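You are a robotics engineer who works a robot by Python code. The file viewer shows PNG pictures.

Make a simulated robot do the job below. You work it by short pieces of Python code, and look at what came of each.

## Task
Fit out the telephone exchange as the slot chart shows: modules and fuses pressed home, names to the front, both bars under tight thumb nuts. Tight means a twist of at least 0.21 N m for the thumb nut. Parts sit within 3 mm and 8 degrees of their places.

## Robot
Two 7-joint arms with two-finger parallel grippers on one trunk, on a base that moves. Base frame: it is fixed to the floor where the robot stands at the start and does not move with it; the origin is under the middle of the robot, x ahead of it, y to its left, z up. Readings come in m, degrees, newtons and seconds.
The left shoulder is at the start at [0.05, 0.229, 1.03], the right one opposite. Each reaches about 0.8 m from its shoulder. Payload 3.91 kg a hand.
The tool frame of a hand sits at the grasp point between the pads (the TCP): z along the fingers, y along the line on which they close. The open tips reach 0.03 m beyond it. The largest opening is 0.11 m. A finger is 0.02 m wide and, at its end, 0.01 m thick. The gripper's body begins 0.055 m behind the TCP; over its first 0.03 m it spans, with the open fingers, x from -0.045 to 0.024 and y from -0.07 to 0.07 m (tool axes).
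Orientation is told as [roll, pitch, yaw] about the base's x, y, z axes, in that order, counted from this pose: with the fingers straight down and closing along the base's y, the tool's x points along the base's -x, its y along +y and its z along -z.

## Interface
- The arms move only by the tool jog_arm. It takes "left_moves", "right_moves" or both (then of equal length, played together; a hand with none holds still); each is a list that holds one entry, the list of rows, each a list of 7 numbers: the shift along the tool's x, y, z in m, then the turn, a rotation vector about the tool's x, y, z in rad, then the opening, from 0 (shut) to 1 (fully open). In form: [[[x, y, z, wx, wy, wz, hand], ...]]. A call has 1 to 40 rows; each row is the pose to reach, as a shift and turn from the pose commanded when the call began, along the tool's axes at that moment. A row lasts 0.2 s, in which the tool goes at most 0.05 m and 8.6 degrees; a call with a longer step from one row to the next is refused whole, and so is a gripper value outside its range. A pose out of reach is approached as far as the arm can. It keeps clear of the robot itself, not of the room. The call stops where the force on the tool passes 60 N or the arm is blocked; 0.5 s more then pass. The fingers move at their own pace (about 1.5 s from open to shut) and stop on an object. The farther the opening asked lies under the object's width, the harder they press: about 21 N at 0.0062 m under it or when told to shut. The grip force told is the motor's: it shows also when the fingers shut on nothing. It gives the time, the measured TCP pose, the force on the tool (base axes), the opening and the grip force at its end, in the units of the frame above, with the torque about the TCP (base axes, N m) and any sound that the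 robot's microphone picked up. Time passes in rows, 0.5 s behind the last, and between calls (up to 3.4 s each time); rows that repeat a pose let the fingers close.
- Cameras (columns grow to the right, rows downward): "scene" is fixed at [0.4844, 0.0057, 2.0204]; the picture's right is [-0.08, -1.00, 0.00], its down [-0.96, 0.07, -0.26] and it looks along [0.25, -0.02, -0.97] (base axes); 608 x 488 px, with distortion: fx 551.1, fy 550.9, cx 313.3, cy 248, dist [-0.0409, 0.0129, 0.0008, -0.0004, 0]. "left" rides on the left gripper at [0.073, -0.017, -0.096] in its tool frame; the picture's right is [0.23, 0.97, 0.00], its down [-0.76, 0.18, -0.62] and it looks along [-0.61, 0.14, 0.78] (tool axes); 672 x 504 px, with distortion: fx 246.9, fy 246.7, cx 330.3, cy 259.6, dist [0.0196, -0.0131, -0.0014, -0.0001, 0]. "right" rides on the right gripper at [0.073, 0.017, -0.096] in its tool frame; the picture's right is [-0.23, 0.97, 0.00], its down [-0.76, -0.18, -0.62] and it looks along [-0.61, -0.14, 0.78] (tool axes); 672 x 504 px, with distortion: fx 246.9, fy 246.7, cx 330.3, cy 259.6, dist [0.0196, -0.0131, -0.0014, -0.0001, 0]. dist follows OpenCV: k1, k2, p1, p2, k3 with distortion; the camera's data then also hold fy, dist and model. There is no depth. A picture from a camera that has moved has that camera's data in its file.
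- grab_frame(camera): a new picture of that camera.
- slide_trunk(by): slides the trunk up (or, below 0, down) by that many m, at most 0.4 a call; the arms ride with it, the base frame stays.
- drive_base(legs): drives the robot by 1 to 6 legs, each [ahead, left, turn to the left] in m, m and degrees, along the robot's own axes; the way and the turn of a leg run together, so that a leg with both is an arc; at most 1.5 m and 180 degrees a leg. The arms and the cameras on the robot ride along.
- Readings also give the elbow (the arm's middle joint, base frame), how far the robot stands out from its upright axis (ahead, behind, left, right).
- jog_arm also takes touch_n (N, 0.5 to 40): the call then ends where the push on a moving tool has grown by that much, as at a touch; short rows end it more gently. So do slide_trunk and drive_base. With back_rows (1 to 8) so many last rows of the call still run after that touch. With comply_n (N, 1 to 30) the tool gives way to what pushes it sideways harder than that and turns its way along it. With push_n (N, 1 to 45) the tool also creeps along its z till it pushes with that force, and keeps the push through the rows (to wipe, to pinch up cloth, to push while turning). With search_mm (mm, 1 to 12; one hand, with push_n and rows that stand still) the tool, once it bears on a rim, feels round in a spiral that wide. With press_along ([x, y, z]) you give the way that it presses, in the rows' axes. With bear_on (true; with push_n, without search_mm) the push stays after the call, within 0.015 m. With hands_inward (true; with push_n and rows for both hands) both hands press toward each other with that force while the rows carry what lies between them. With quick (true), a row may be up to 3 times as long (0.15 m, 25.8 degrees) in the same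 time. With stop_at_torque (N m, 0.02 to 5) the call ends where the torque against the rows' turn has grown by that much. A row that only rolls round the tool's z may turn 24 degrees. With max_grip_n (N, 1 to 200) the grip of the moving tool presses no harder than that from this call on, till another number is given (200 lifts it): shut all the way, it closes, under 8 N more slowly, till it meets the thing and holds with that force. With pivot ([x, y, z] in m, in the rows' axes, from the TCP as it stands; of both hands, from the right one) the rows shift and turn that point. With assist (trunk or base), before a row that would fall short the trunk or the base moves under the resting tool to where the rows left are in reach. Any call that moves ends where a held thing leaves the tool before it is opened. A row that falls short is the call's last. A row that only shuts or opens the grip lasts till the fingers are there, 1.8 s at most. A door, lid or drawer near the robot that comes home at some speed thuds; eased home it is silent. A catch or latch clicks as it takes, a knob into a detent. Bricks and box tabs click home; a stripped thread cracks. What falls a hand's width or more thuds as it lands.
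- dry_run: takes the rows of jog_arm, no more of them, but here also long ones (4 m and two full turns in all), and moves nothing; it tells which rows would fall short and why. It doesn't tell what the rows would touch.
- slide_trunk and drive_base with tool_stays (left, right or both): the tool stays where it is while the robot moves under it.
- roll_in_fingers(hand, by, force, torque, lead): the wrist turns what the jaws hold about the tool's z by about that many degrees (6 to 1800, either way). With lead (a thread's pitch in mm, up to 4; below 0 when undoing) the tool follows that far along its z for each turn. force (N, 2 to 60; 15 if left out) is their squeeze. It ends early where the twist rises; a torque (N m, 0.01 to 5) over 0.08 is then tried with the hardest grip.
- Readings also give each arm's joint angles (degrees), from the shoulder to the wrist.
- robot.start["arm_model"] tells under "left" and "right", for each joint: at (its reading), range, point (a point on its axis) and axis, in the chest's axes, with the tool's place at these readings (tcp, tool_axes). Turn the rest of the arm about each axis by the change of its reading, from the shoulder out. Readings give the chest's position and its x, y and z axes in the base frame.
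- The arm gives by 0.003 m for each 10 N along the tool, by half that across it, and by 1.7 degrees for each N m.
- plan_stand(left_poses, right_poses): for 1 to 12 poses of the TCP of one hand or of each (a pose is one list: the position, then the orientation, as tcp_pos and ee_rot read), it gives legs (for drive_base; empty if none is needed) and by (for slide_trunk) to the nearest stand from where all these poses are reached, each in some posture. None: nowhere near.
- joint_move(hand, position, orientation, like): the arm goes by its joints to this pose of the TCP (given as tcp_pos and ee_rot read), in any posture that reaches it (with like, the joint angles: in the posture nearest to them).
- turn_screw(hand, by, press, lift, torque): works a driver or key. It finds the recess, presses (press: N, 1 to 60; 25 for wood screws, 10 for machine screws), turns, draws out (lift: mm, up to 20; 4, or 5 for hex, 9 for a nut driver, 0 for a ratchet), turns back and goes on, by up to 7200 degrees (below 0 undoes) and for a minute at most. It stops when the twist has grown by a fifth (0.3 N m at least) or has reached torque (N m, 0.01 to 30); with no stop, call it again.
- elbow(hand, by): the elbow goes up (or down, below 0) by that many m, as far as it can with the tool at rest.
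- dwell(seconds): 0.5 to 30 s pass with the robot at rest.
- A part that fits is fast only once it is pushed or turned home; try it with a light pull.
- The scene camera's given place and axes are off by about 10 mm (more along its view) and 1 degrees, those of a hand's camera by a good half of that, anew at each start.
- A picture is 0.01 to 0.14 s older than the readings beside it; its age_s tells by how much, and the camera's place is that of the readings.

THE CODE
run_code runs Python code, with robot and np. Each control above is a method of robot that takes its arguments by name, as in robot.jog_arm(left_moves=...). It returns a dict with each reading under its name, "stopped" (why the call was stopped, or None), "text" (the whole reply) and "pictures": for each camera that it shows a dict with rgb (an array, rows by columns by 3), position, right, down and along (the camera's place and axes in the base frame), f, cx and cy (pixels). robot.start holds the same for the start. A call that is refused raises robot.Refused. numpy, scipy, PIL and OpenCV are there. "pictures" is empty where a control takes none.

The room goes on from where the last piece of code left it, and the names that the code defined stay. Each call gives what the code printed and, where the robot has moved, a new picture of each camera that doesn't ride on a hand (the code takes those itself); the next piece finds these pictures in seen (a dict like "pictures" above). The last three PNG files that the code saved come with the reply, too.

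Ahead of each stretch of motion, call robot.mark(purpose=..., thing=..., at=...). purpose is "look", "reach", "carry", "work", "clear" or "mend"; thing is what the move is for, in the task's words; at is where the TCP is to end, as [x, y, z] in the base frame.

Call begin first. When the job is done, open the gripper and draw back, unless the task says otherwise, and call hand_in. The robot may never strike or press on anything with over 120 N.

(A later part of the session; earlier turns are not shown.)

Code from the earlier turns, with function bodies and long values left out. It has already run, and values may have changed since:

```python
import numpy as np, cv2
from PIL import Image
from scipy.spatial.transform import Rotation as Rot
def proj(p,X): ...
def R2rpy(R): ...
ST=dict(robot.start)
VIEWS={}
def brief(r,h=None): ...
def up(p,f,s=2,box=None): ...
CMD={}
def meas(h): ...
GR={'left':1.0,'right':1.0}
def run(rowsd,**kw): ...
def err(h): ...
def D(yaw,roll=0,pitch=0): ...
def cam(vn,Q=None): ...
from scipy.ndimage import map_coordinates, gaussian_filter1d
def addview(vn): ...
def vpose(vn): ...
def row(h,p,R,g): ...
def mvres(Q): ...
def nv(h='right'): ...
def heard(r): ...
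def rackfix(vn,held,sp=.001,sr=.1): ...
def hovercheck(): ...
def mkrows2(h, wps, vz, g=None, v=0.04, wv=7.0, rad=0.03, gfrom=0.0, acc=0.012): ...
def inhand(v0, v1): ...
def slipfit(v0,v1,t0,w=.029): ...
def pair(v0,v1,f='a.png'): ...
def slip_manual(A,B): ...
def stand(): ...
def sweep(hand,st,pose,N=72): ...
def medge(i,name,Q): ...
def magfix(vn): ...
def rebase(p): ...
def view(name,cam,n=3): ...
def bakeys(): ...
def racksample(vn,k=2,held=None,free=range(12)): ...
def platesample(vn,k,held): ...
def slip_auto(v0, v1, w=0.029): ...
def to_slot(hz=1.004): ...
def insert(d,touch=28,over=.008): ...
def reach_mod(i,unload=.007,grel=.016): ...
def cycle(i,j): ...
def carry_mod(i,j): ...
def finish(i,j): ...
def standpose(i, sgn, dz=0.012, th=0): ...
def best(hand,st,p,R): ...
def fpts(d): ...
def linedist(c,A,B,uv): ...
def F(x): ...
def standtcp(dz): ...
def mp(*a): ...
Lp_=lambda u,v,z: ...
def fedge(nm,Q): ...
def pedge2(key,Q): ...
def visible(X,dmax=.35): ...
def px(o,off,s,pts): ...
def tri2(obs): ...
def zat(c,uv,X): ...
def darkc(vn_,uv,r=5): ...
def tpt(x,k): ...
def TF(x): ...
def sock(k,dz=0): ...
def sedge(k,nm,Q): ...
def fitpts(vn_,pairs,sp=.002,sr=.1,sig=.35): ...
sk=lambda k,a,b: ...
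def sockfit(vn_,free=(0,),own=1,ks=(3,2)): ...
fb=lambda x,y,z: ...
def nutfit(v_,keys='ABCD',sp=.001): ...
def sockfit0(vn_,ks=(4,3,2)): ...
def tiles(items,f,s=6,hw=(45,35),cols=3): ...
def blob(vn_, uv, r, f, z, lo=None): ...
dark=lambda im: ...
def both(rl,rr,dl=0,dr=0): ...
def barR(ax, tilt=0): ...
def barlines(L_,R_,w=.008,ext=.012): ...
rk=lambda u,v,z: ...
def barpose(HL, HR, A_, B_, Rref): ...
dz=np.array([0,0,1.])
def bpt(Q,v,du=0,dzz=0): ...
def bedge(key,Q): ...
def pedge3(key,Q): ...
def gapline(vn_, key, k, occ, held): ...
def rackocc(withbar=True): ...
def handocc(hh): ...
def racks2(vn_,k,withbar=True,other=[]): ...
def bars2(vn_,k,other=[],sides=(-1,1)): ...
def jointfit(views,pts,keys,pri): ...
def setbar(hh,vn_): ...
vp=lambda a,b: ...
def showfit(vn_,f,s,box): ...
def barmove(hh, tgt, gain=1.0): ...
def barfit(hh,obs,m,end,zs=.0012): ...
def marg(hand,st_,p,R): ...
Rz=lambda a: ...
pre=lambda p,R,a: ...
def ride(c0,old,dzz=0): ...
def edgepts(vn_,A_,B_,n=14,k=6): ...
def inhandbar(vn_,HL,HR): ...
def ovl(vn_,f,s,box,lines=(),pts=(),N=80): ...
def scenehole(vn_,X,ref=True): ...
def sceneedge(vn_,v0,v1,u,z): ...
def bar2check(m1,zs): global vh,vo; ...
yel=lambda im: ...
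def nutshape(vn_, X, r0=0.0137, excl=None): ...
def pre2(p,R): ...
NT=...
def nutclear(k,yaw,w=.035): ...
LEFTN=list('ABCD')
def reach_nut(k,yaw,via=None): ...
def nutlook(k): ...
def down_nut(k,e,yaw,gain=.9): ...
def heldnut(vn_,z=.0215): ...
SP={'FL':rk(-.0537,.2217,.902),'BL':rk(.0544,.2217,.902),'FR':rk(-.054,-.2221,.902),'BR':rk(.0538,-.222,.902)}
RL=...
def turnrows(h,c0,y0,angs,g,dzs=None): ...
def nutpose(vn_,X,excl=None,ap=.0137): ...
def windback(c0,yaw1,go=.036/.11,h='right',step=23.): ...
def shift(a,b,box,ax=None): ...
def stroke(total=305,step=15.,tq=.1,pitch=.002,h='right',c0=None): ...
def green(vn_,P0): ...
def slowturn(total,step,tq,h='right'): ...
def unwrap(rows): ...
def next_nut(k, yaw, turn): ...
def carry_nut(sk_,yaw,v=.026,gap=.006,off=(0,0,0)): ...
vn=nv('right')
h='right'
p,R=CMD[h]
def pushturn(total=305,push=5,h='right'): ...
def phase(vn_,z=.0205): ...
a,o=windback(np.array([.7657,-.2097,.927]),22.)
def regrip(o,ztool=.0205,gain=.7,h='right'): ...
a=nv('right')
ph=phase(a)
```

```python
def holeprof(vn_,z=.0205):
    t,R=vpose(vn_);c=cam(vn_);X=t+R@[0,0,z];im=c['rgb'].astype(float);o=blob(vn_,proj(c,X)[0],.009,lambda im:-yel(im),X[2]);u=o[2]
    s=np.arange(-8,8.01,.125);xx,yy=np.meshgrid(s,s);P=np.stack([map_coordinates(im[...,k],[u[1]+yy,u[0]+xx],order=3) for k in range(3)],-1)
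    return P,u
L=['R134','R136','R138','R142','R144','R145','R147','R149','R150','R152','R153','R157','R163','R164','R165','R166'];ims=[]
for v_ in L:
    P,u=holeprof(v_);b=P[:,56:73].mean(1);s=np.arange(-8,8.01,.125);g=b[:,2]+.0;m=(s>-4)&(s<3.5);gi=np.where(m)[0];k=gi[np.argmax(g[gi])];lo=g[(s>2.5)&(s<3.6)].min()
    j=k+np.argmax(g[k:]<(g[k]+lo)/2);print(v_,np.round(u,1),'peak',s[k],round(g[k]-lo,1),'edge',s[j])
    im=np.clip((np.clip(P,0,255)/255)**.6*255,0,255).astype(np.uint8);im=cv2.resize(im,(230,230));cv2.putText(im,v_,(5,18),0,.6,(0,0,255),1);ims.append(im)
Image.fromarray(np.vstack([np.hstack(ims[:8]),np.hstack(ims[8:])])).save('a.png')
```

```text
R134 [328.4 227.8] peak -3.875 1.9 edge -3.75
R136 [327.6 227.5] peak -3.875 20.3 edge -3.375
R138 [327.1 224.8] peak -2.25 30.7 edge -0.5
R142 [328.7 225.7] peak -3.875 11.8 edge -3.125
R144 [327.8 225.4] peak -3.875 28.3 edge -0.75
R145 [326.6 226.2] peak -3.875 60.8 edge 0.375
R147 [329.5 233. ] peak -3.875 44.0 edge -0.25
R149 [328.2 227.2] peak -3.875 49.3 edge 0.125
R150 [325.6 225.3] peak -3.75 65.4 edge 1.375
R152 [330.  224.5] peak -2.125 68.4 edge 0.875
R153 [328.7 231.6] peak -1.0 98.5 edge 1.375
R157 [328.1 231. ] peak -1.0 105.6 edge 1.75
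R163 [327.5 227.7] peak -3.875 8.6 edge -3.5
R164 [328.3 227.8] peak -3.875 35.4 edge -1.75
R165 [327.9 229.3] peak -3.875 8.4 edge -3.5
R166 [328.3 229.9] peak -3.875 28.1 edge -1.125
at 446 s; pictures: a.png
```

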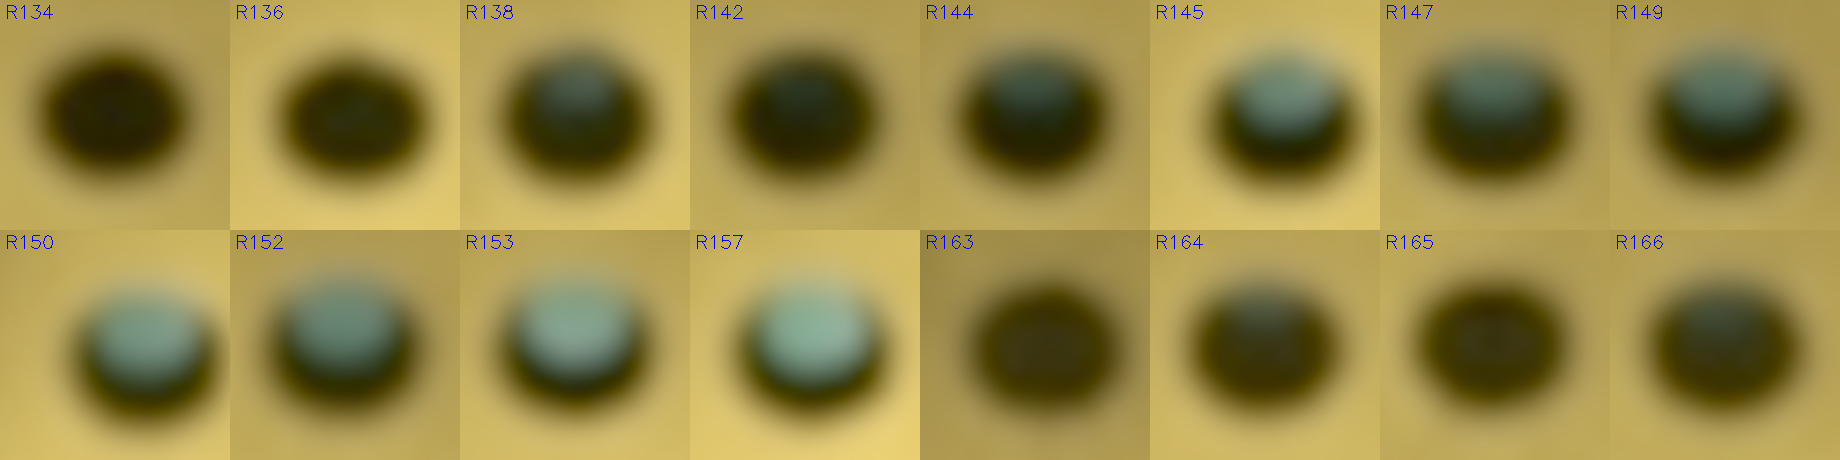

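```python
def edge(v_):
    P,u=holeprof(v_);b=P[:,56:73].mean(1);s=np.arange(-8,8.01,.125);g=b[:,2]+.0;m=(s>-3.2)&(s<3.5);gi=np.where(m)[0];k=gi[np.argmax(g[gi])];lo=g[(s>2.5)&(s<3.8)].min()
    j=k+np.argmax(g[k:]<(g[k]+lo)/2);print(v_,'contrast',round(g[k]-lo,1),'edge',s[j])
    im=np.clip((np.clip(P,0,255)/255)**.6*255,0,255).astype(np.uint8);im=cv2.resize(im,(230,230));cv2.putText(im,v_,(5,18),0,.6,(0,0,255),1);return im
def strip(L,f='a.png'): Image.fromarray(np.hstack([edge(v) for v in L[-8:]])).save(f)
SEQ=['R164','R165','R166']
a,o=windback(np.array([.766,-.2106,.9262]),ph+2);SEQ.append(a)
if np.linalg.norm((o[0]-meas('right')[0])[:2])<.003:
    regrip(o);r=pushturn(int(158-ST['right_joint angles'][6]))
    a=nv('right');addview(a);ph=phase(a);SEQ.append(a)
strip(SEQ)
```

```text
t=450.0 stop=None
 right: p=[0.7659, -0.2107, 0.9271] e=[0.1, 0.0, -5.7] F=[0.5, -1.1, 0.4] T=[0.0, 0.0, 0.03] w=0.0361 g=0.0 q=[38.6, 86.5, -47.3, 93.9, -93.3, 81.6, -143.5]
(array([-0.1, -0.1,  0.9]), array([ 0.1 , -0.01,  0.3 ]))
R167 top [ 0.7673 -0.2112  0.9066] tilt(normal xy) deg [-1.7  0.3] phase 19.9 rms 0.11 180 | in tool [-1.5 -0.4 20.5] [1.7 0.3]
t=450.6 stop=None
 right: p=[0.7663, -0.2116, 0.9246] e=[0.1, -0.2, -8.2] F=[0.5, 0.4, 1.0] T=[0.02, -0.04, -0.03] w=0.0263 g=21.0 q=[38.6, 86.3, -47.3, 93.7, -93.4, 81.6, -141.1]
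(array([-0.73, -0.82, -1.63]), array([ 0.07, -0.21, -0.1 ]))
t=454.3 stop=None
 right: p=[0.7659, -0.2089, 0.925] e=[0.0, -0.2, 53.0] F=[0.2, 0.9, 4.2] T=[-0.07, 0.03, 0.02] w=0.0253 g=20.7 q=[33.7, 85.9, -42.1, 93.7, -93.8, 81.7, 157.7]
R168 hole px [327.9 229.4] phase 28.9 rms 0.2 green (np.float64(1.67), np.float64(12.0))
R164 contrast 28.3 edge -1.375
R165 contrast 3.5 edge 1.5
R166 contrast 21.7 edge -0.625
R167 contrast 13.5 edge -1.0
R168 contrast 42.6 edge -0.125
at 454 s; pictures: scene, a.png
```

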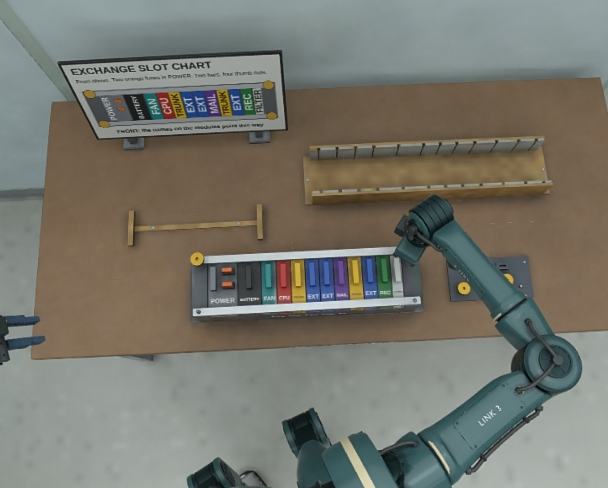

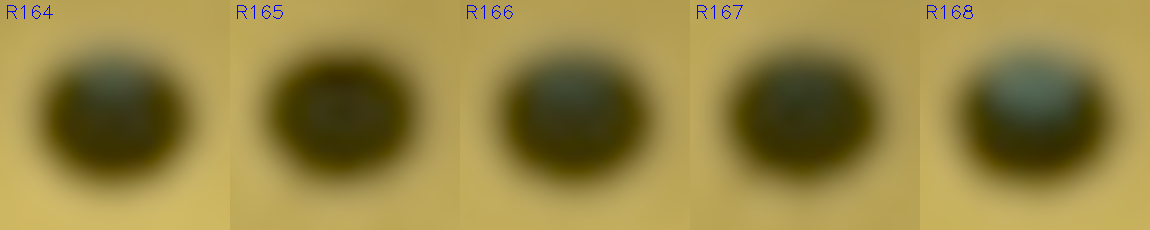

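```python
def cycle(sk_,ph,ztool=.0195,tq=.15):
    h='right';p,R=CMD[h]
    a,o=windback(np.r_[CEN[sk_],CZ[sk_]],ph+2);SEQ.append(a)
    d=(o[0]-meas(h)[0])[:2];assert np.linalg.norm(d)<.003
    regrip(o,ztool=ztool,gain=.5);CZ[sk_]=CMD[h][0][2]-.0007
    r=stroke(total=int(158-ST['right_joint angles'][6]),step=20.,tq=tq,pitch=.0008)
    a=nv('right');addview(a);ph=phase(a);SEQ.append(a);print('elbow',r['right_elbow']);return r,ph
CEN={'BR':np.array([.7663,-.2106])};CZ={'BR':.9248}
r,ph=cycle('BR',ph)
strip(SEQ)
```

```text
t=458.6 stop=None
 right: p=[0.7654, -0.2089, 0.9245] e=[-0.1, -0.1, 1.1] F=[0.2, 0.9, 0.1] T=[0.0, 0.02, 0.01] w=0.0364 g=0.1 q=[31.7, 85.6, -39.8, 93.9, -94.4, 82.3, -150.1]
(array([-0.9,  1.7, -0.3]), array([-0.1, -0.1,  0.2]))
R169 top [ 0.7667 -0.2099  0.9059] tilt(normal xy) deg [-1.4 -0.3] phase 0.1 rms 0.4 179 | in tool [-1.2 -1.  18.6] [ 1.3 -0.4]
t=459.2 stop=None
 right: p=[0.7669, -0.2103, 0.9235] e=[-0.1, 0.1, 2.1] F=[1.0, 2.2, -0.3] T=[0.02, 0.02, 0.01] w=0.0259 g=21.3 q=[31.8, 85.5, -39.8, 93.6, -94.5, 82.4, -151.3]
(array([-0.01,  0.64, -1.77]), array([-0.1 ,  0.1 ,  0.05]))
t=462.9 stop=None
 right: p=[0.7651, -0.2111, 0.9222] e=[0.0, -0.3, 53.0] F=[0.4, 3.7, 0.2] T=[0.25, -0.04, 0.05] w=0.0253 g=20.8 q=[27.9, 85.4, -35.8, 93.7, -94.4, 82.2, 157.7]
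(array([-1.81, -0.16, -2.38]), array([ 0.24, -0.18, -0.05]))
R170 hole px [327.8 229.3] phase 19.5 rms 0.19 green (np.float64(1.6), np.float64(21.0))
elbow [0.4972, -0.3459, 1.1545]
R164 contrast 28.3 edge -1.375
R165 contrast 3.5 edge 1.5
R166 contrast 21.7 edge -0.625
R167 contrast 13.5 edge -1.0
R168 contrast 42.6 edge -0.125
R169 contrast 33.3 edge -0.375
R170 contrast 65.0 edge 0.625
at 463 s; pictures: scene, a.png
```

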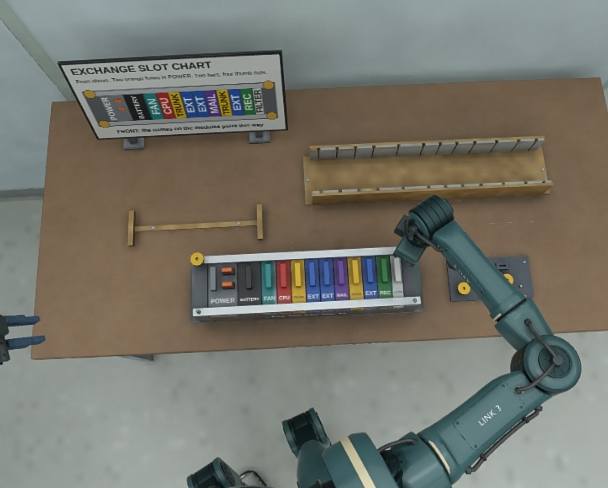

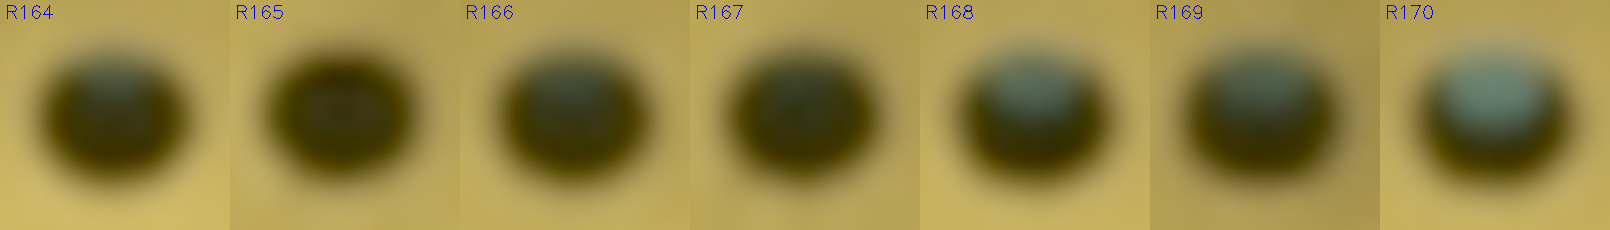

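```python
CZ['BR']=.9258;CEN['BR']=np.array([.7668,-.2104])
r,ph=cycle('BR',ph,ztool=.0203)
strip(SEQ)
```

```text
t=466.5 stop=None
 right: p=[0.7661, -0.2104, 0.9242] e=[0.2, -0.1, -8.4] F=[0.7, 0.4, -0.3] T=[-0.04, -0.01, 0.01] w=0.0363 g=0.1 q=[31.5, 85.9, -40.0, 93.8, -94.1, 81.7, -140.8]
(array([-0.7,  0. , -1.6]), array([ 0.18, -0.13,  0.1 ]))
R171 top [ 0.7668 -0.211   0.9038] tilt(normal xy) deg [-1.1  0.7] phase 16.5 rms 0.12 180 | in tool [-0.7 -0.6 20.4] [1.1 0.7]
t=467.2 stop=None
 right: p=[0.7662, -0.2106, 0.9242] e=[0.2, 0.0, -11.4] F=[0.4, 3.7, 0.2] T=[0.06, 0.0, 0.0] w=0.0272 g=20.8 q=[31.4, 86.0, -40.0, 93.8, -93.9, 81.5, -137.9]
(array([-0.95, -0.01, -1.54]), array([ 0.2 , -0.04,  0.07]))
t=471.4 stop=stopped in row 16 (right hand): the torque grew by the amount asked; the commanded pose is now the measured one
 right: p=[0.7657, -0.2106, 0.9242] e=[0.0, -0.1, 61.8] F=[-2.3, -0.3, 0.0] T=[0.04, -0.01, -0.1] w=0.0253 g=21.0 q=[27.9, 85.5, -35.9, 93.8, -94.5, 82.3, 149.0]
(array([0., 0., 0.]), array([0., 0., 0.]))
R172 hole px [328.4 229. ] phase 27.7 rms 0.2 green (np.float64(1.2), np.float64(27.0))
elbow [0.4994, -0.3446, 1.1551]
R165 contrast 3.5 edge 1.5
R166 contrast 21.7 edge -0.625
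R167 contrast 13.5 edge -1.0
R168 contrast 42.6 edge -0.125
R169 contrast 33.3 edge -0.375
R170 contrast 65.0 edge 0.625
R171 contrast 57.1 edge 0.5
R172 contrast 80.3 edge 1.375
at 471 s; pictures: scene, a.png
```

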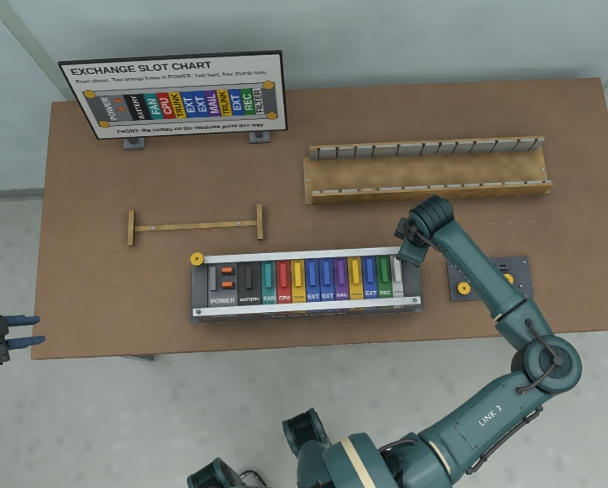

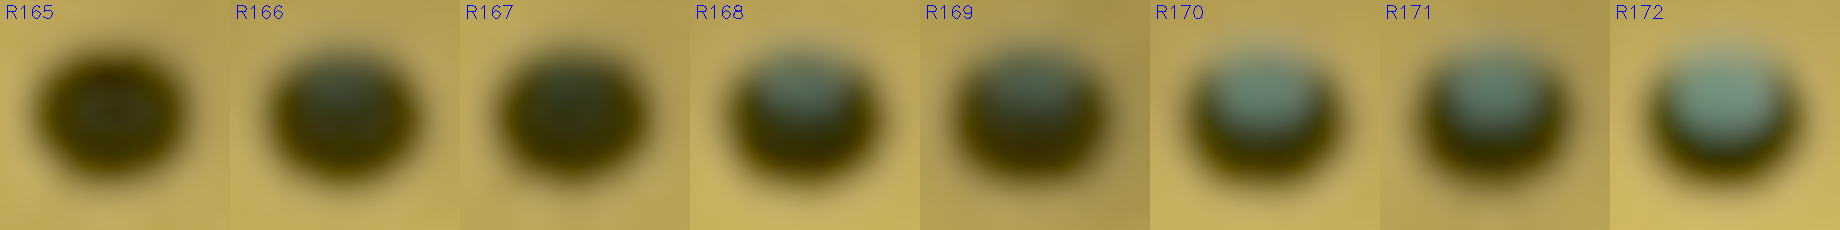

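```python
def windback(c0,yaw1,go=.036/.11,h='right',step=23.,most=330):
    p,R=CMD[h];y0=R2rpy(R)[2];q7=ST[h+'_joint angles'][6]
    d=(yaw1-y0)%30;d+=30*np.floor((min(q7+160,most)-d)/30);n=int(np.ceil(d/step))
    rows=[[0,0,0,0,0,0,go]]+[row(h,c0,D(y0),go)]+turnrows(h,c0,y0,[-d*(i+1)/n for i in range(n)],go)
    tx=robot.dry_run(right_moves=[rows])['text'];assert tx.startswith('every row'),tx
    r=run({h:rows});brief(r,h);heard(r);print(err(h))
    a=nv('right');addview(a);t,R=vpose(a);return a,nutpose(a,t+R@[0,0,.0205])
a,o=windback(np.array([.7661,-.2106,.9245]),ph+2,most=150);SEQ.append(a)
p,R=CMD['right'];r=run({'right':[[0,0,0,0,0,0,0.]]});brief(r,'right')
r=slowturn(64,5.33,.36)
a=nv('right');addview(a);ph=phase(a);SEQ.append(a);strip(SEQ)
```

```text
t=473.9 stop=None
 right: p=[0.7658, -0.2106, 0.9248] e=[0.3, -0.7, -149.8] F=[0.0, 0.2, -0.6] T=[0.01, -0.02, -0.02] w=0.0362 g=0.1 q=[28.4, 84.8, -35.8, 93.4, -95.3, 83.7, 0.7]
(array([-0.3,  0. ,  0.3]), array([-0.61,  0.46,  0.5 ]))
R173 top [ 0.7653 -0.2098  0.9049] tilt(normal xy) deg [1.3 0.1] phase 23.6 rms 0.5 163 | in tool [ 0.2 -1.  19.9] [0.4 0.9]
t=474.6 stop=None
 right: p=[0.7657, -0.2101, 0.9246] e=[-0.3, -0.4, -150.0] F=[-0.2, 0.7, 0.9] T=[0.11, 0.06, 0.01] w=0.0269 g=20.7 q=[28.2, 85.0, -35.8, 93.3, -94.5, 83.1, 0.4]
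t=478.4 stop=None
 right: p=[0.7662, -0.2112, 0.9244] e=[0.3, -0.3, 146.5] F=[-1.2, 0.1, -0.1] T=[-0.03, 0.02, 0.29] w=0.0254 g=21.0 q=[27.5, 84.9, -35.0, 93.5, -94.8, 83.3, 64.2]
R174 hole px [328.  228.1] phase 4.6 rms 0.12 green (np.float64(1.19), np.float64(33.0))
R167 contrast 13.5 edge -1.0
R168 contrast 42.6 edge -0.125
R169 contrast 33.3 edge -0.375
R170 contrast 65.0 edge 0.625
R171 contrast 57.1 edge 0.5
R172 contrast 80.3 edge 1.375
R173 contrast 79.7 edge 1.375
R174 contrast 100.8 edge 1.625
at 478 s; pictures: scene, a.png
```

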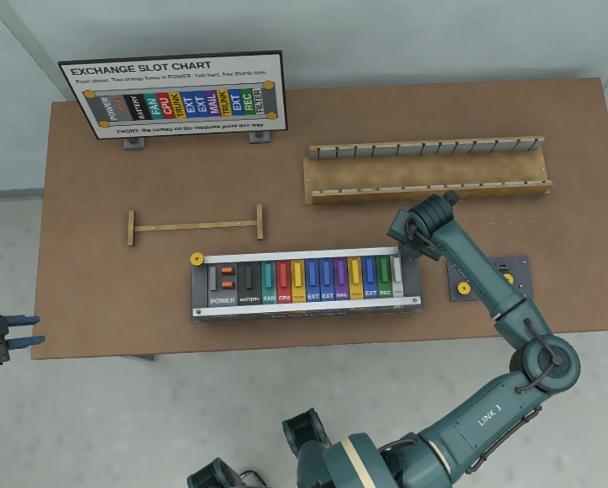

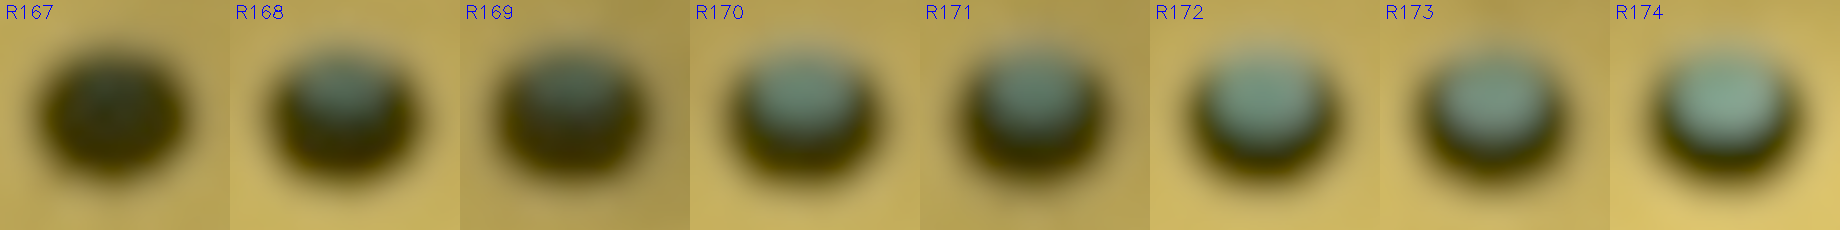

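```python
y0=R2rpy(CMD['right'][1])[2];print(y0,err('right'),nutclear('A',-45.7))
vn,e=next_nut('A',-45.7,(-45.7-y0)%360);nutpose(vn,NT['A'])
up(VIEWS[vn],'r.png',2)
```

```text
145.73999999999998 (array([ 0.1, -0.6, -0.1]), array([-0.08,  0.42,  0.76])) (np.float64(63.8), np.float64(35.7))
28 every row is in reach
Traceback (most recent call last):
  File "code168", line 2, in <module>
    vn,e=next_nut('A',-45.7,(-45.7-y0)%360);nutpose(vn,NT['A'])
         ~~~~~~~~^^^^^^^^^^^^^^^^^^^^^^^^^^
  File "code155", line 19, in next_nut
    r=run({h:rows});brief(r,h);heard(r);print(err(h));assert not r['stopped']
  File "code10", line 46, in run
    r=upd(robot.jog_arm(**a,**kw))
          ~~~~~~~~~~~~~^^^^^^^^^^
Refused: row 16 steps farther than a row can; nothing moved
at 478 s; pictures: scene
```

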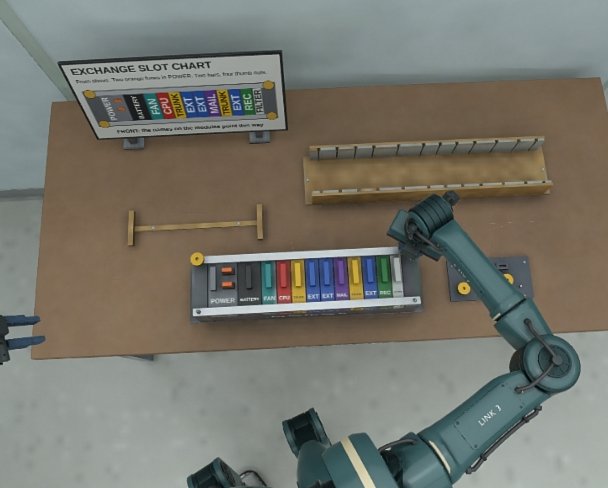

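```python
def maxstep(rows):
    A=np.vstack([np.zeros(7),np.array(rows)]);Rs=Rot.from_rotvec(A[:,3:6]);return np.linalg.norm(np.diff(A[:,:3],axis=0),axis=1).max(),np.degrees((Rs[:-1].inv()*Rs[1:]).magnitude()).max()
def next_nut(k,yaw,turn):
    h='right';R=D(yaw);tg=NT[k]+dz*(.0294-.0085);hov=tg+dz*.018;p0,R0=CMD[h];y0=R2rpy(R0)[2];assert abs((y0+turn-yaw+180)%360-180)<1
    robot.mark(purpose='reach',thing='thumb nut',at=tg.tolist())
    g=.035/.11;a_=np.r_[p0[:2],.975];b_=np.r_[tg[0],tg[1]+.005,.975]
    wps=[(np.r_[p0[:2],.94],D(y0)),(a_,D(y0+turn*.15)),((a_+b_)/2,D(y0+turn*.48)),(b_,D(y0+turn*.8)),(hov+dz*.03,R),(hov,R)]
    for wv in (8,7.7,7.4,7,6.6):
        rows=[[0,0,0,0,0,0,g]]+unwrap(mkrows2(h,wps,lambda p,u:1,g=g,v=.04,wv=wv,rad=[.005,.028,.02,.06,.01],acc=.01))
        if maxstep(rows)[1]<8.5: break
    tx=robot.dry_run(right_moves=[rows[:40]])['text'];print(len(rows),maxstep(rows),tx);assert tx.startswith('every row') and len(rows)<=40
    r=run({h:rows});brief(r,h);heard(r);print(err(h));assert not r['stopped']
    return nutlook(k)
vn,e=next_nut('A',-45.7,(-45.7-y0)%360);nutpose(vn,NT['A'])
up(VIEWS[vn],'r.png',2)
```

```text
29 (np.float64(0.023116042851609866), np.float64(8.228778140598953)) every row is in reach
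t=484.7 stop=None
 right: p=[0.6906, -0.3437, 0.8373] e=[-0.3, 0.3, -45.3] F=[0.3, -0.8, 0.6] T=[0.03, 0.01, 0.04] w=0.0351 g=0.0 q=[31.6, 100.8, -72.3, 89.5, -77.6, 50.9, -124.5]
(array([-1. , -2.9, -1.5]), array([0.  , 0.42, 0.4 ]))
R175 nut top in tool [ 0.5   2.82 37.39] hole 5.87 seen-model [ 0.37 -0.56  0.  ]
R175 top [ 0.6924 -0.342   0.7988] tilt(normal xy) deg [-0.3  0.9] phase 15.0 rms 0.08 180 | in tool [-0.3  2.7 38.5] [1.2 0.1]
at 485 s; pictures: scene, r.png
```

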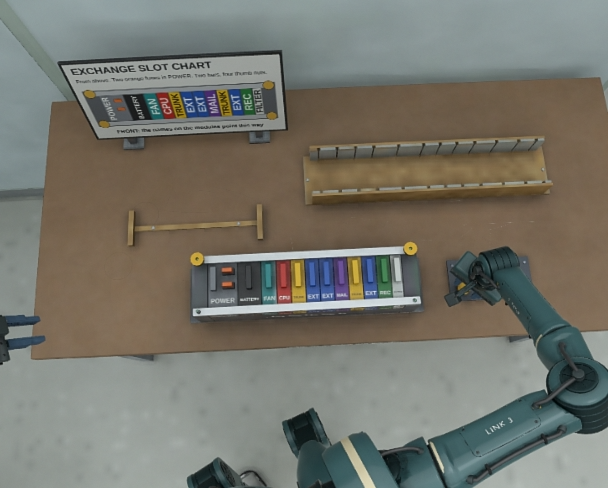

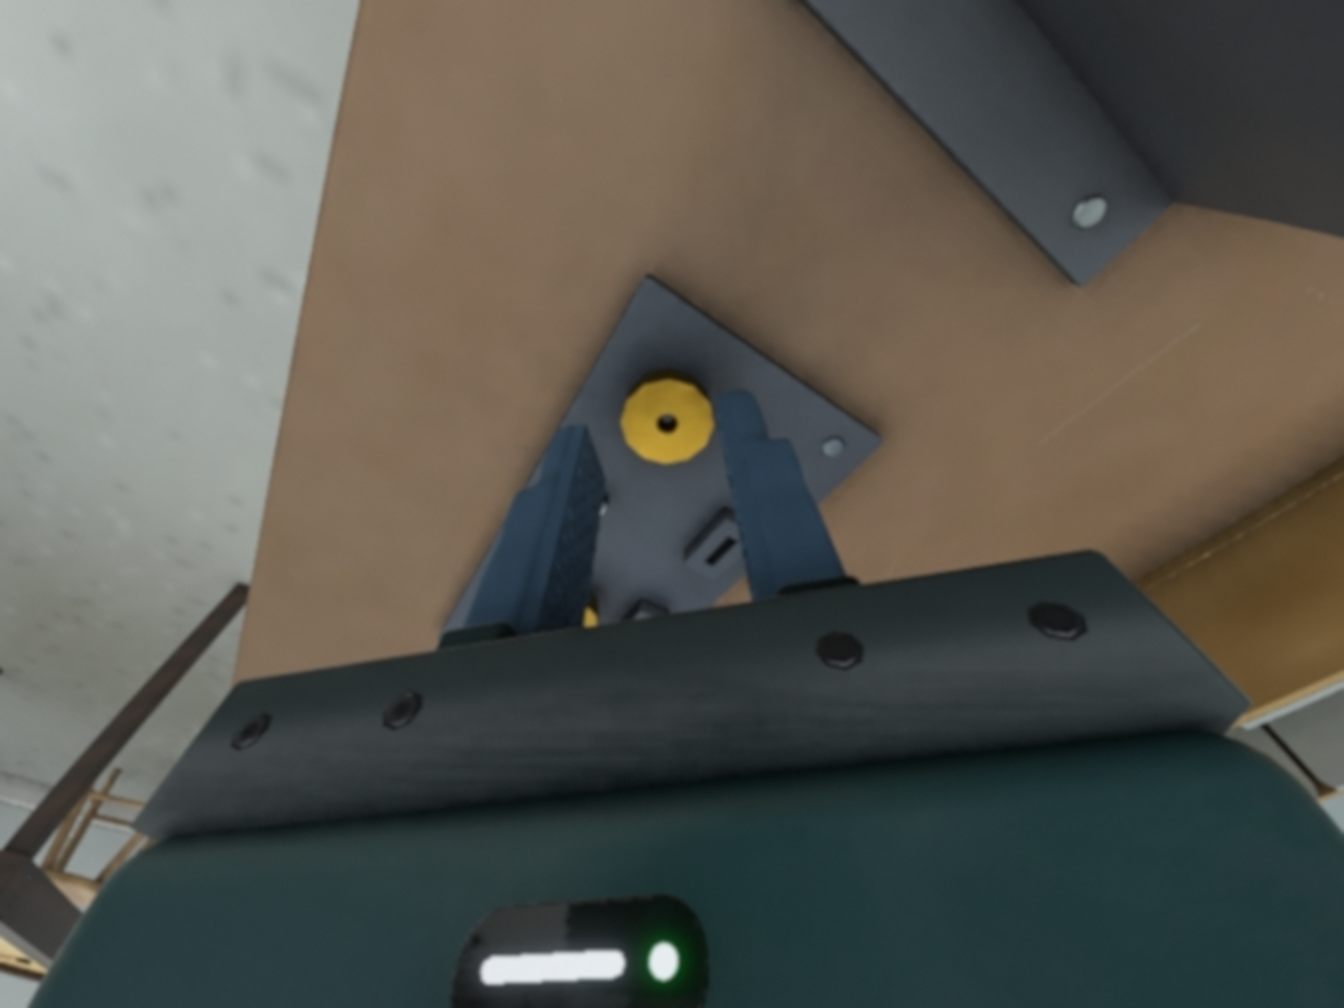

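```python
h='right';p,R=CMD[h];CMD[h]=(p+[0,-.0012,-.0008],R)
vn,e=down_nut('A',np.array([0.,.0027,.038]),-45.7);o=nutpose(vn,NT['A']);t,R=vpose(vn);d=R.T@(o[0]-t);print(d)
if abs(d[0])<.0008 and abs(d[1])<.0015:
    r=run({h:[[0,0,0,0,0,0,0.]]});brief(r,h);heard(r);vn=nv('right');addview(vn);e=heldnut(vn,.021)
tiles([(vn,NT['A'])],'t.png',s=8,hw=(55,45),cols=1)
```

```text
t=485.9 stop=None
 right: p=[0.6944, -0.3408, 0.8231] e=[-0.3, 0.3, -45.4] F=[0.0, 0.7, -0.4] T=[0.02, 0.02, 0.01] w=0.0351 g=0.1 q=[31.0, 98.4, -72.7, 87.5, -78.3, 49.8, -124.3]
(array([ 0.98, -0.57,  2.3 ]), array([0.  , 0.42, 0.3 ]))
R176 nut top in tool [ 0.9  -1.21 23.21] hole 5.83 seen-model [ 1.14 -0.21  0.  ]
R176 top [ 0.6926 -0.3408  0.8004] tilt(normal xy) deg [0.  0.4] phase 15.4 rms 0.07 180 | in tool [ 1.2 -1.1 22.7] [ 0.6 -0. ]
[ 0.0012 -0.0011  0.0227]
R176 (269, 177, 379, 267)
at 486 s; pictures: scene, t.png
```

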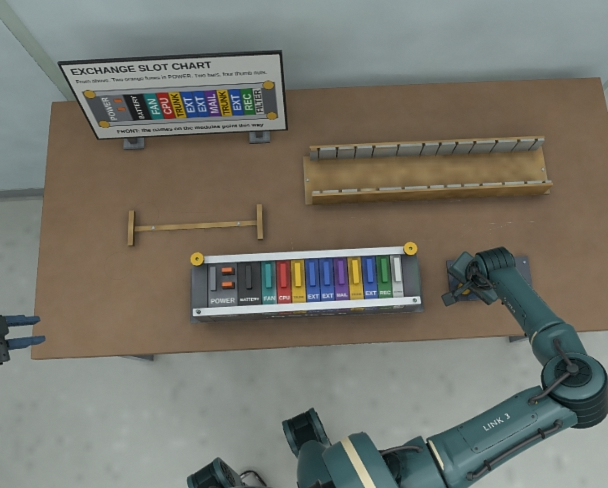

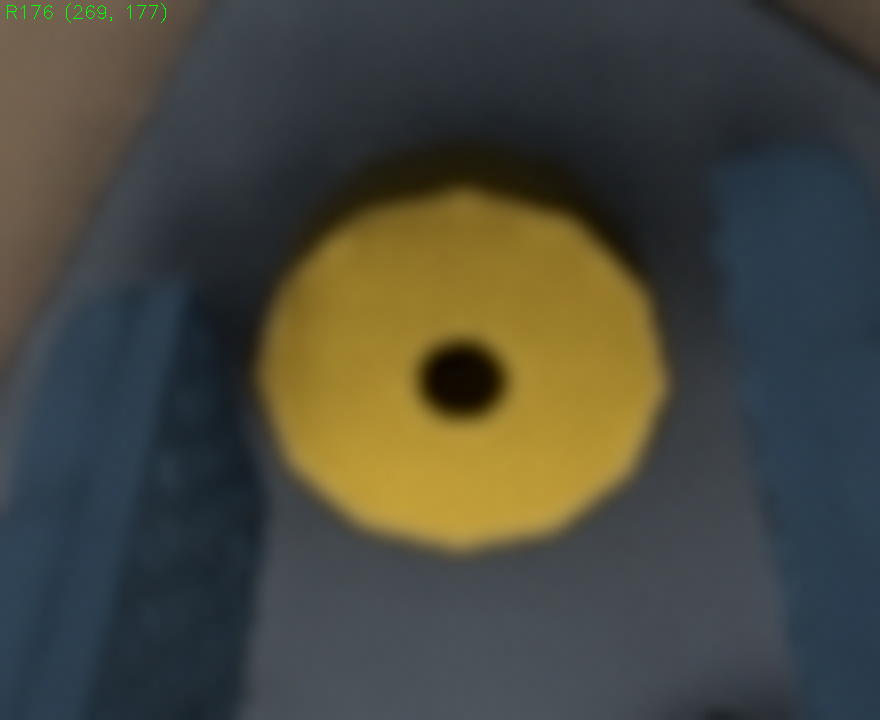

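```python
h='right';s_=[.0009,-.0006,.0018,0,0,0]
r=run({h:[s_+[GR[h]],s_+[0.]]});brief(r,h);heard(r);print(err(h))
vn=nv('right');addview(vn);e=heldnut(vn,.021)
tiles([(vn,NT['A'])],'t.png',s=8,hw=(55,45),cols=1)
```

```text
t=486.6 stop=None
 right: p=[0.6928, -0.3405, 0.8211] e=[-0.8, -0.1, -45.3] F=[0.4, -1.1, 0.0] T=[0.02, 0.0, -0.04] w=0.0269 g=20.3 q=[30.7, 98.2, -72.7, 87.8, -79.3, 49.6, -123.4]
(array([ 0.44, -0.49,  2.1 ]), array([-0.63,  0.5 ,  0.4 ]))
R177 hole in tool [ 0.37 -0.34 21.  ] outline [ 0.31 -0.34 21.  ] 27.69 phase -0.5 (np.float64(0.08), 50)
R177 (272, 180, 382, 270)
at 487 s; pictures: scene, t.png
```

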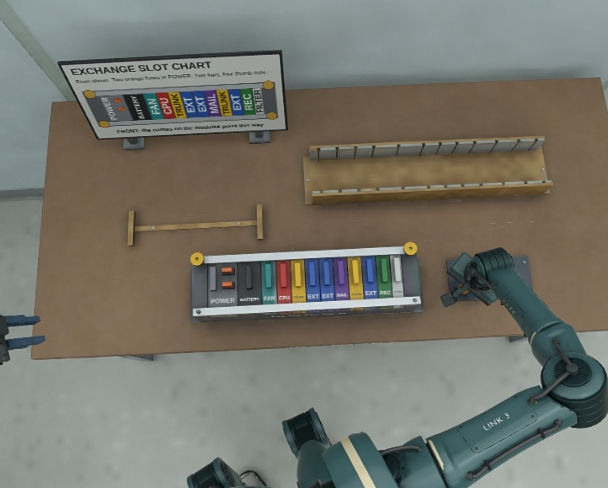

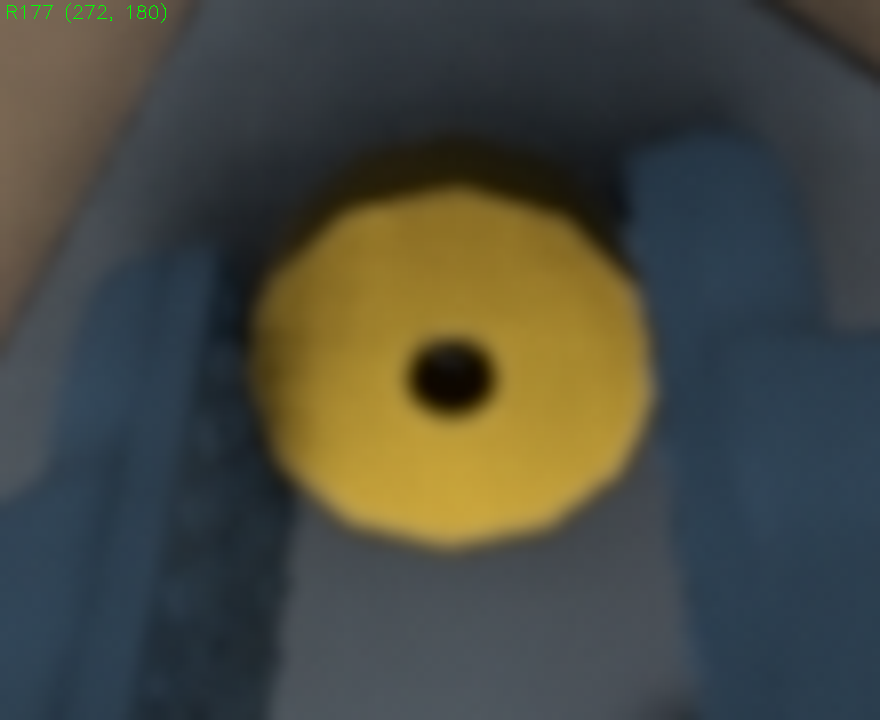

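```python
h='right';p,R=CMD[h];CMD[h]=(p+[0,0,.0008],Rot.from_rotvec(np.radians([-.15,.3,.3])).as_matrix()@R);LEFTN.remove('A')
r=carry_nut('FR',12)
vn=nv('right');addview(vn);e=heldnut(vn,.021)
ovl(vn,'r.png',4,(180,100,480,380),lines=RL,pts=[SP['BR'],SP['FR']])
```

```text
18 every row is in reach
t=490.5 stop=None
 right: p=[0.6581, -0.2078, 0.9406] e=[0.0, 0.0, 11.8] F=[0.1, -0.4, -0.6] T=[0.0, 0.02, 0.02] w=0.0269 g=20.9 q=[37.3, 107.6, -58.3, 119.1, -86.8, 66.2, -152.3]
(array([-0.06,  0.95,  0.6 ]), array([-0. ,  0. , -0.2]))
R178 hole in tool [ 0.32 -0.29 21.  ] outline [ 1.69  0.1  21.  ] 29.79 phase -3.0 (np.float64(0.47), 50)
at 491 s; pictures: scene, r.png
```

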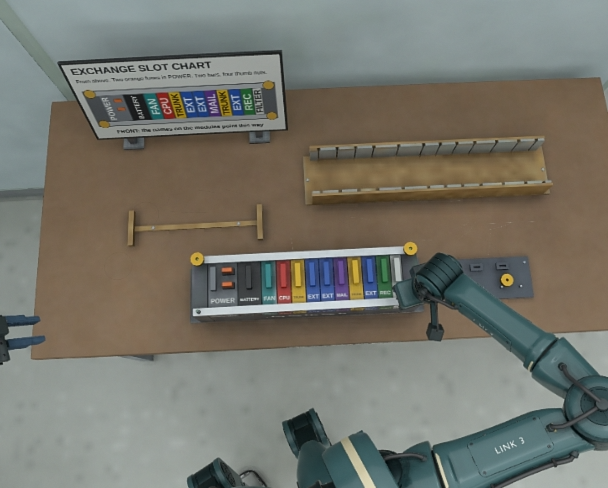

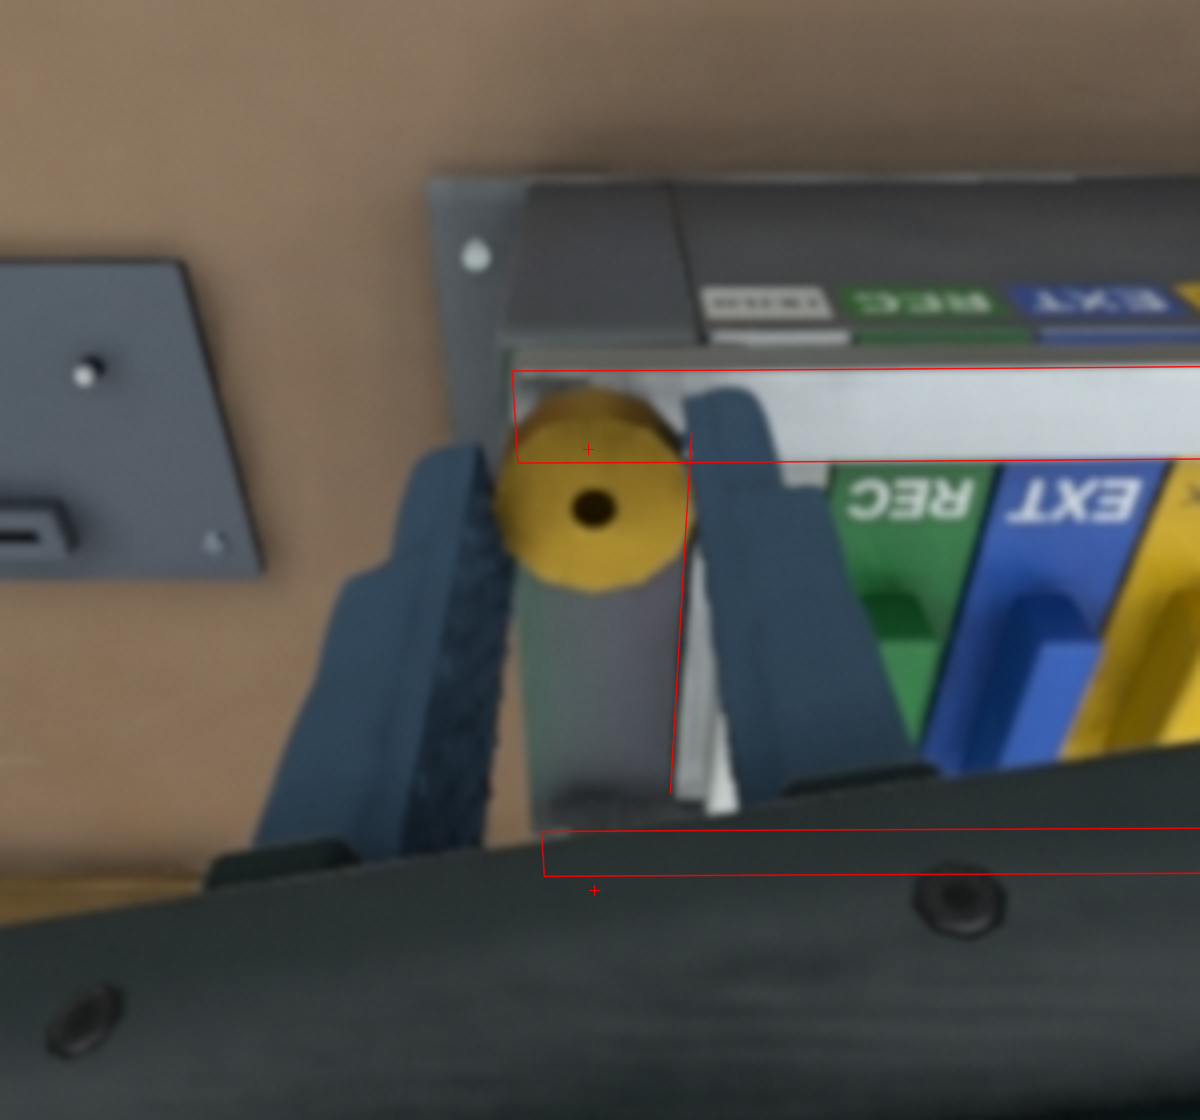

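```python
h='right';p,R=CMD[h];q=p+[.0003,-.0004,0]
rows=[row(h,np.r_[q[:2],z],R,0.) for z in (.938,.936,.934,.932,.930,.928,.926,.924)]
r=run({h:rows},touch_n=4);brief(r,h);heard(r);print(err(h))
vn=nv('right');addview(vn);e=heldnut(vn,.021)
ovl(vn,'r.png',6,(240,150,420,290),lines=RL,pts=[SP['BR'],SP['FR']])
```

```text
t=492.5 stop=stopped in row 8 (right hand): the force on the tool changed by as much as was asked; the commanded pose now lies on the row's line, as far along as the tool got
 right: p=[0.6584, -0.2077, 0.9308] e=[0.1, 0.0, 11.8] F=[-0.4, 2.3, 0.7] T=[0.01, -0.03, 0.01] w=0.0269 g=21.0 q=[36.5, 107.0, -59.3, 118.8, -87.8, 64.6, -152.1]
(array([0., 0., 0.]), array([0., 0., 0.]))
R179 hole in tool [ 0.64 -0.22 21.  ] outline [ 1.76  0.07 21.  ] 29.36 phase -2.5 (np.float64(0.48), 50)
at 493 s; pictures: scene, r.png
```

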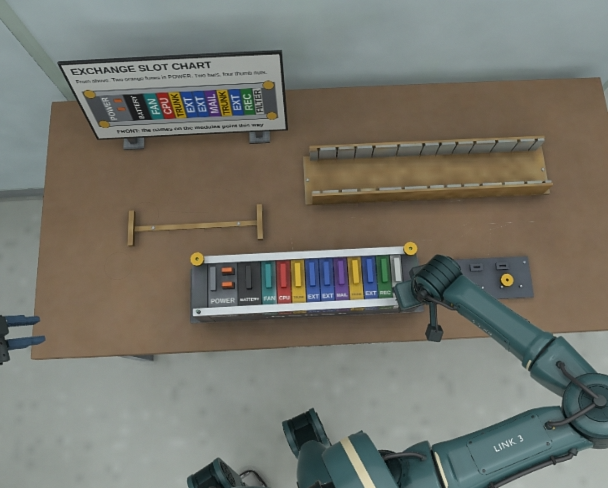

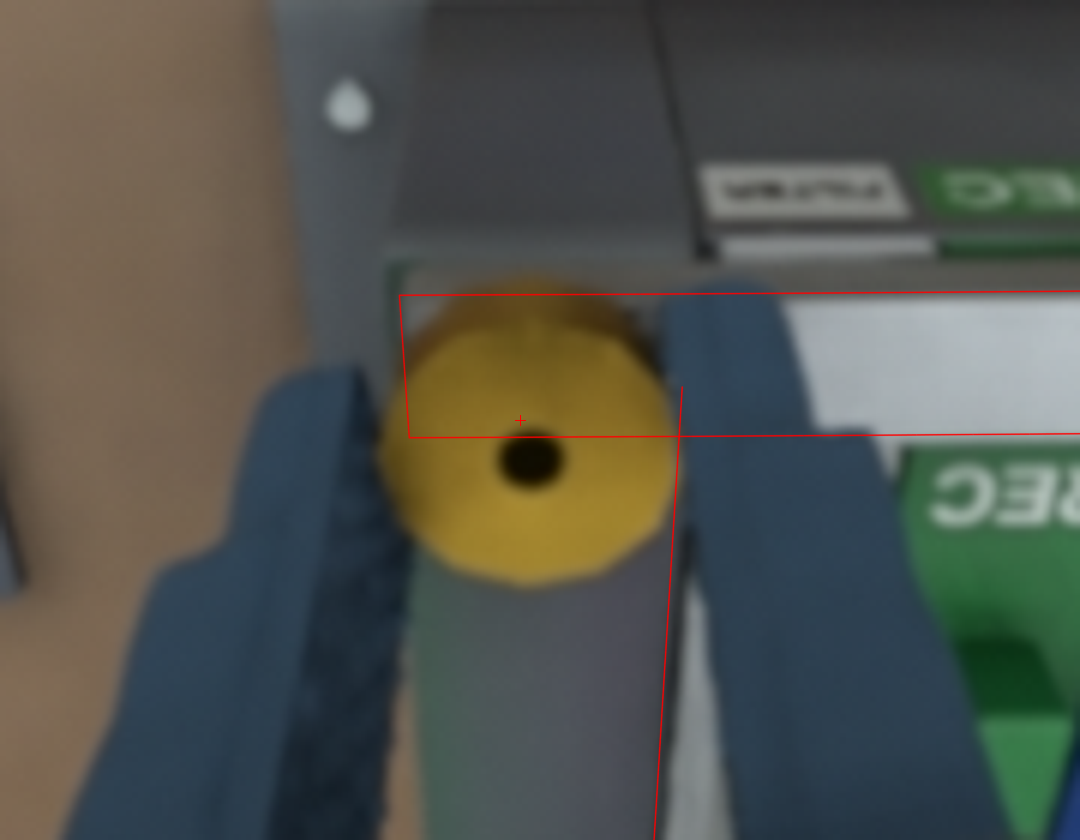

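```python
h='right';p,R=CMD[h]
robot.mark(purpose='work',thing='thumb nut',at=[float(p[0]),float(p[1]),.924])
r=pushturn(310);print(r['right_elbow'])
a=nv('right');addview(a);ph=phase(a);SEQ=['R179',a];strip(SEQ)
ovl(a,'r.png',6,(240,150,420,290),lines=RL,pts=[SP['BR'],SP['FR']])
```

```text
t=496.4 stop=None
 right: p=[0.6571, -0.2078, 0.9294] e=[0.3, 0.2, 62.3] F=[-2.0, 1.6, 4.5] T=[0.06, 0.03, 0.02] w=0.0269 g=20.4 q=[26.6, 108.5, -52.1, 118.5, -85.8, 61.4, 157.4]
[0.442, -0.3609, 1.2637]
R180 hole px [328.1 226.5] phase 27.5 rms 0.36 green None
R179 contrast 2.3 edge 1.5
R180 contrast 2.9 edge 1.75
at 496 s; pictures: scene, a.png, r.png
```

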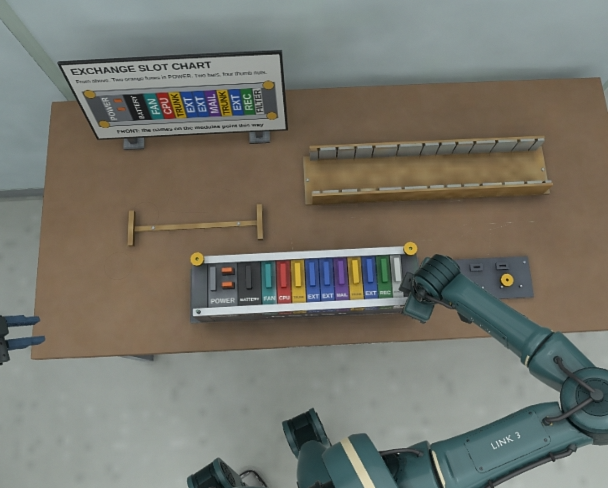

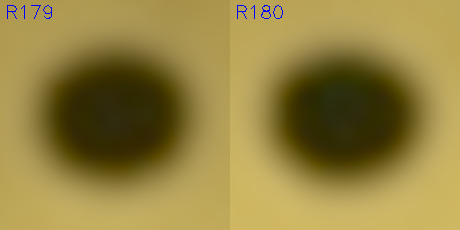

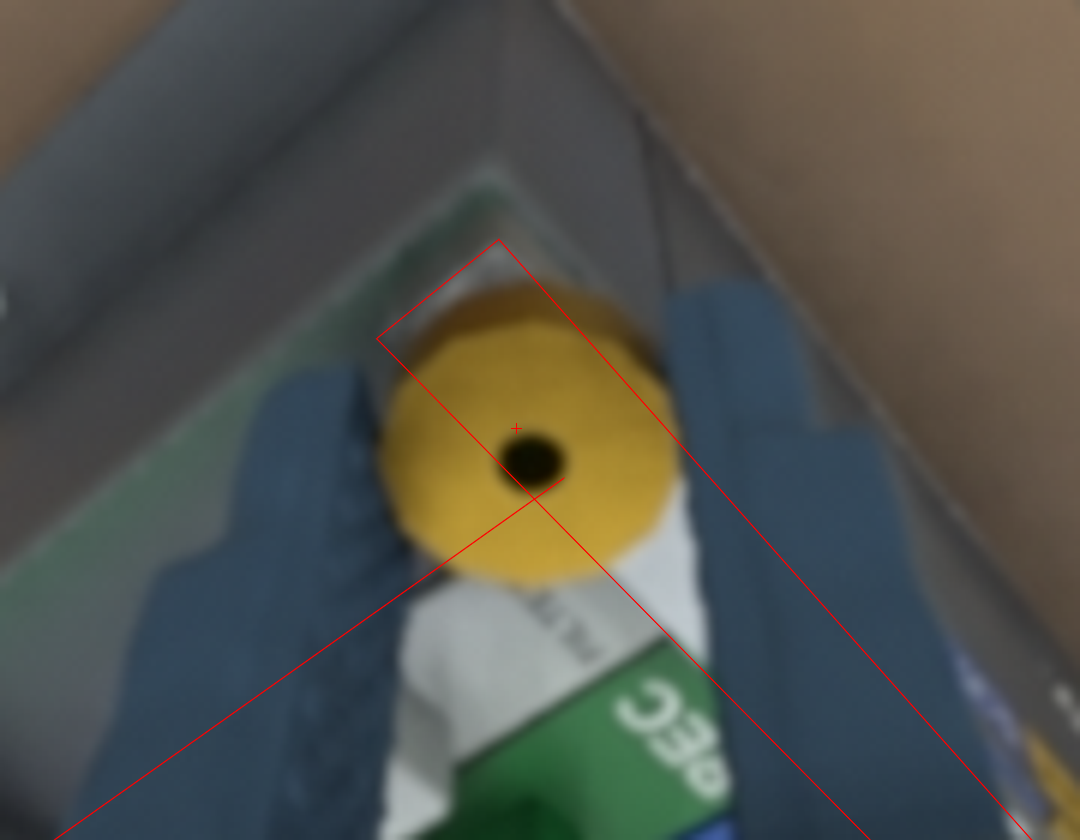

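```python
CEN['FR']=np.array([.6575,-.2078]);CZ['FR']=.9285
a,o=windback(np.r_[CEN['FR'],CZ['FR']],2.5);SEQ.append(a)
if np.linalg.norm((o[0]-meas('right')[0])[:2])<.003 and np.degrees(np.hypot(*o[1][:2]))<4:
    regrip(o,gain=.6);r=pushturn(int(158-ST['right_joint angles'][6]))
    a=nv('right');addview(a);ph=phase(a);SEQ.append(a)
strip(SEQ)
```

```text
t=500.7 stop=None
 right: p=[0.6578, -0.2086, 0.9283] e=[-0.2, 0.1, 3.0] F=[-0.1, -0.6, 0.6] T=[0.05, -0.05, -0.01] w=0.0362 g=0.1 q=[30.7, 107.9, -55.4, 118.6, -87.0, 62.5, -143.3]
(array([ 0.3, -0.8, -0.2]), array([-0.2 ,  0.09,  0.5 ]))
R181 top [ 0.6585 -0.2077  0.9056] tilt(normal xy) deg [-6.5 -0.9] phase 3.3 rms 0.9 174 | in tool [-0.7  1.  22.7] [ 6.6 -0.7]
R179 contrast 2.3 edge 1.5
R180 contrast 2.9 edge 1.75
R181 contrast 4.0 edge -1.375
at 501 s; pictures: scene, a.png
```

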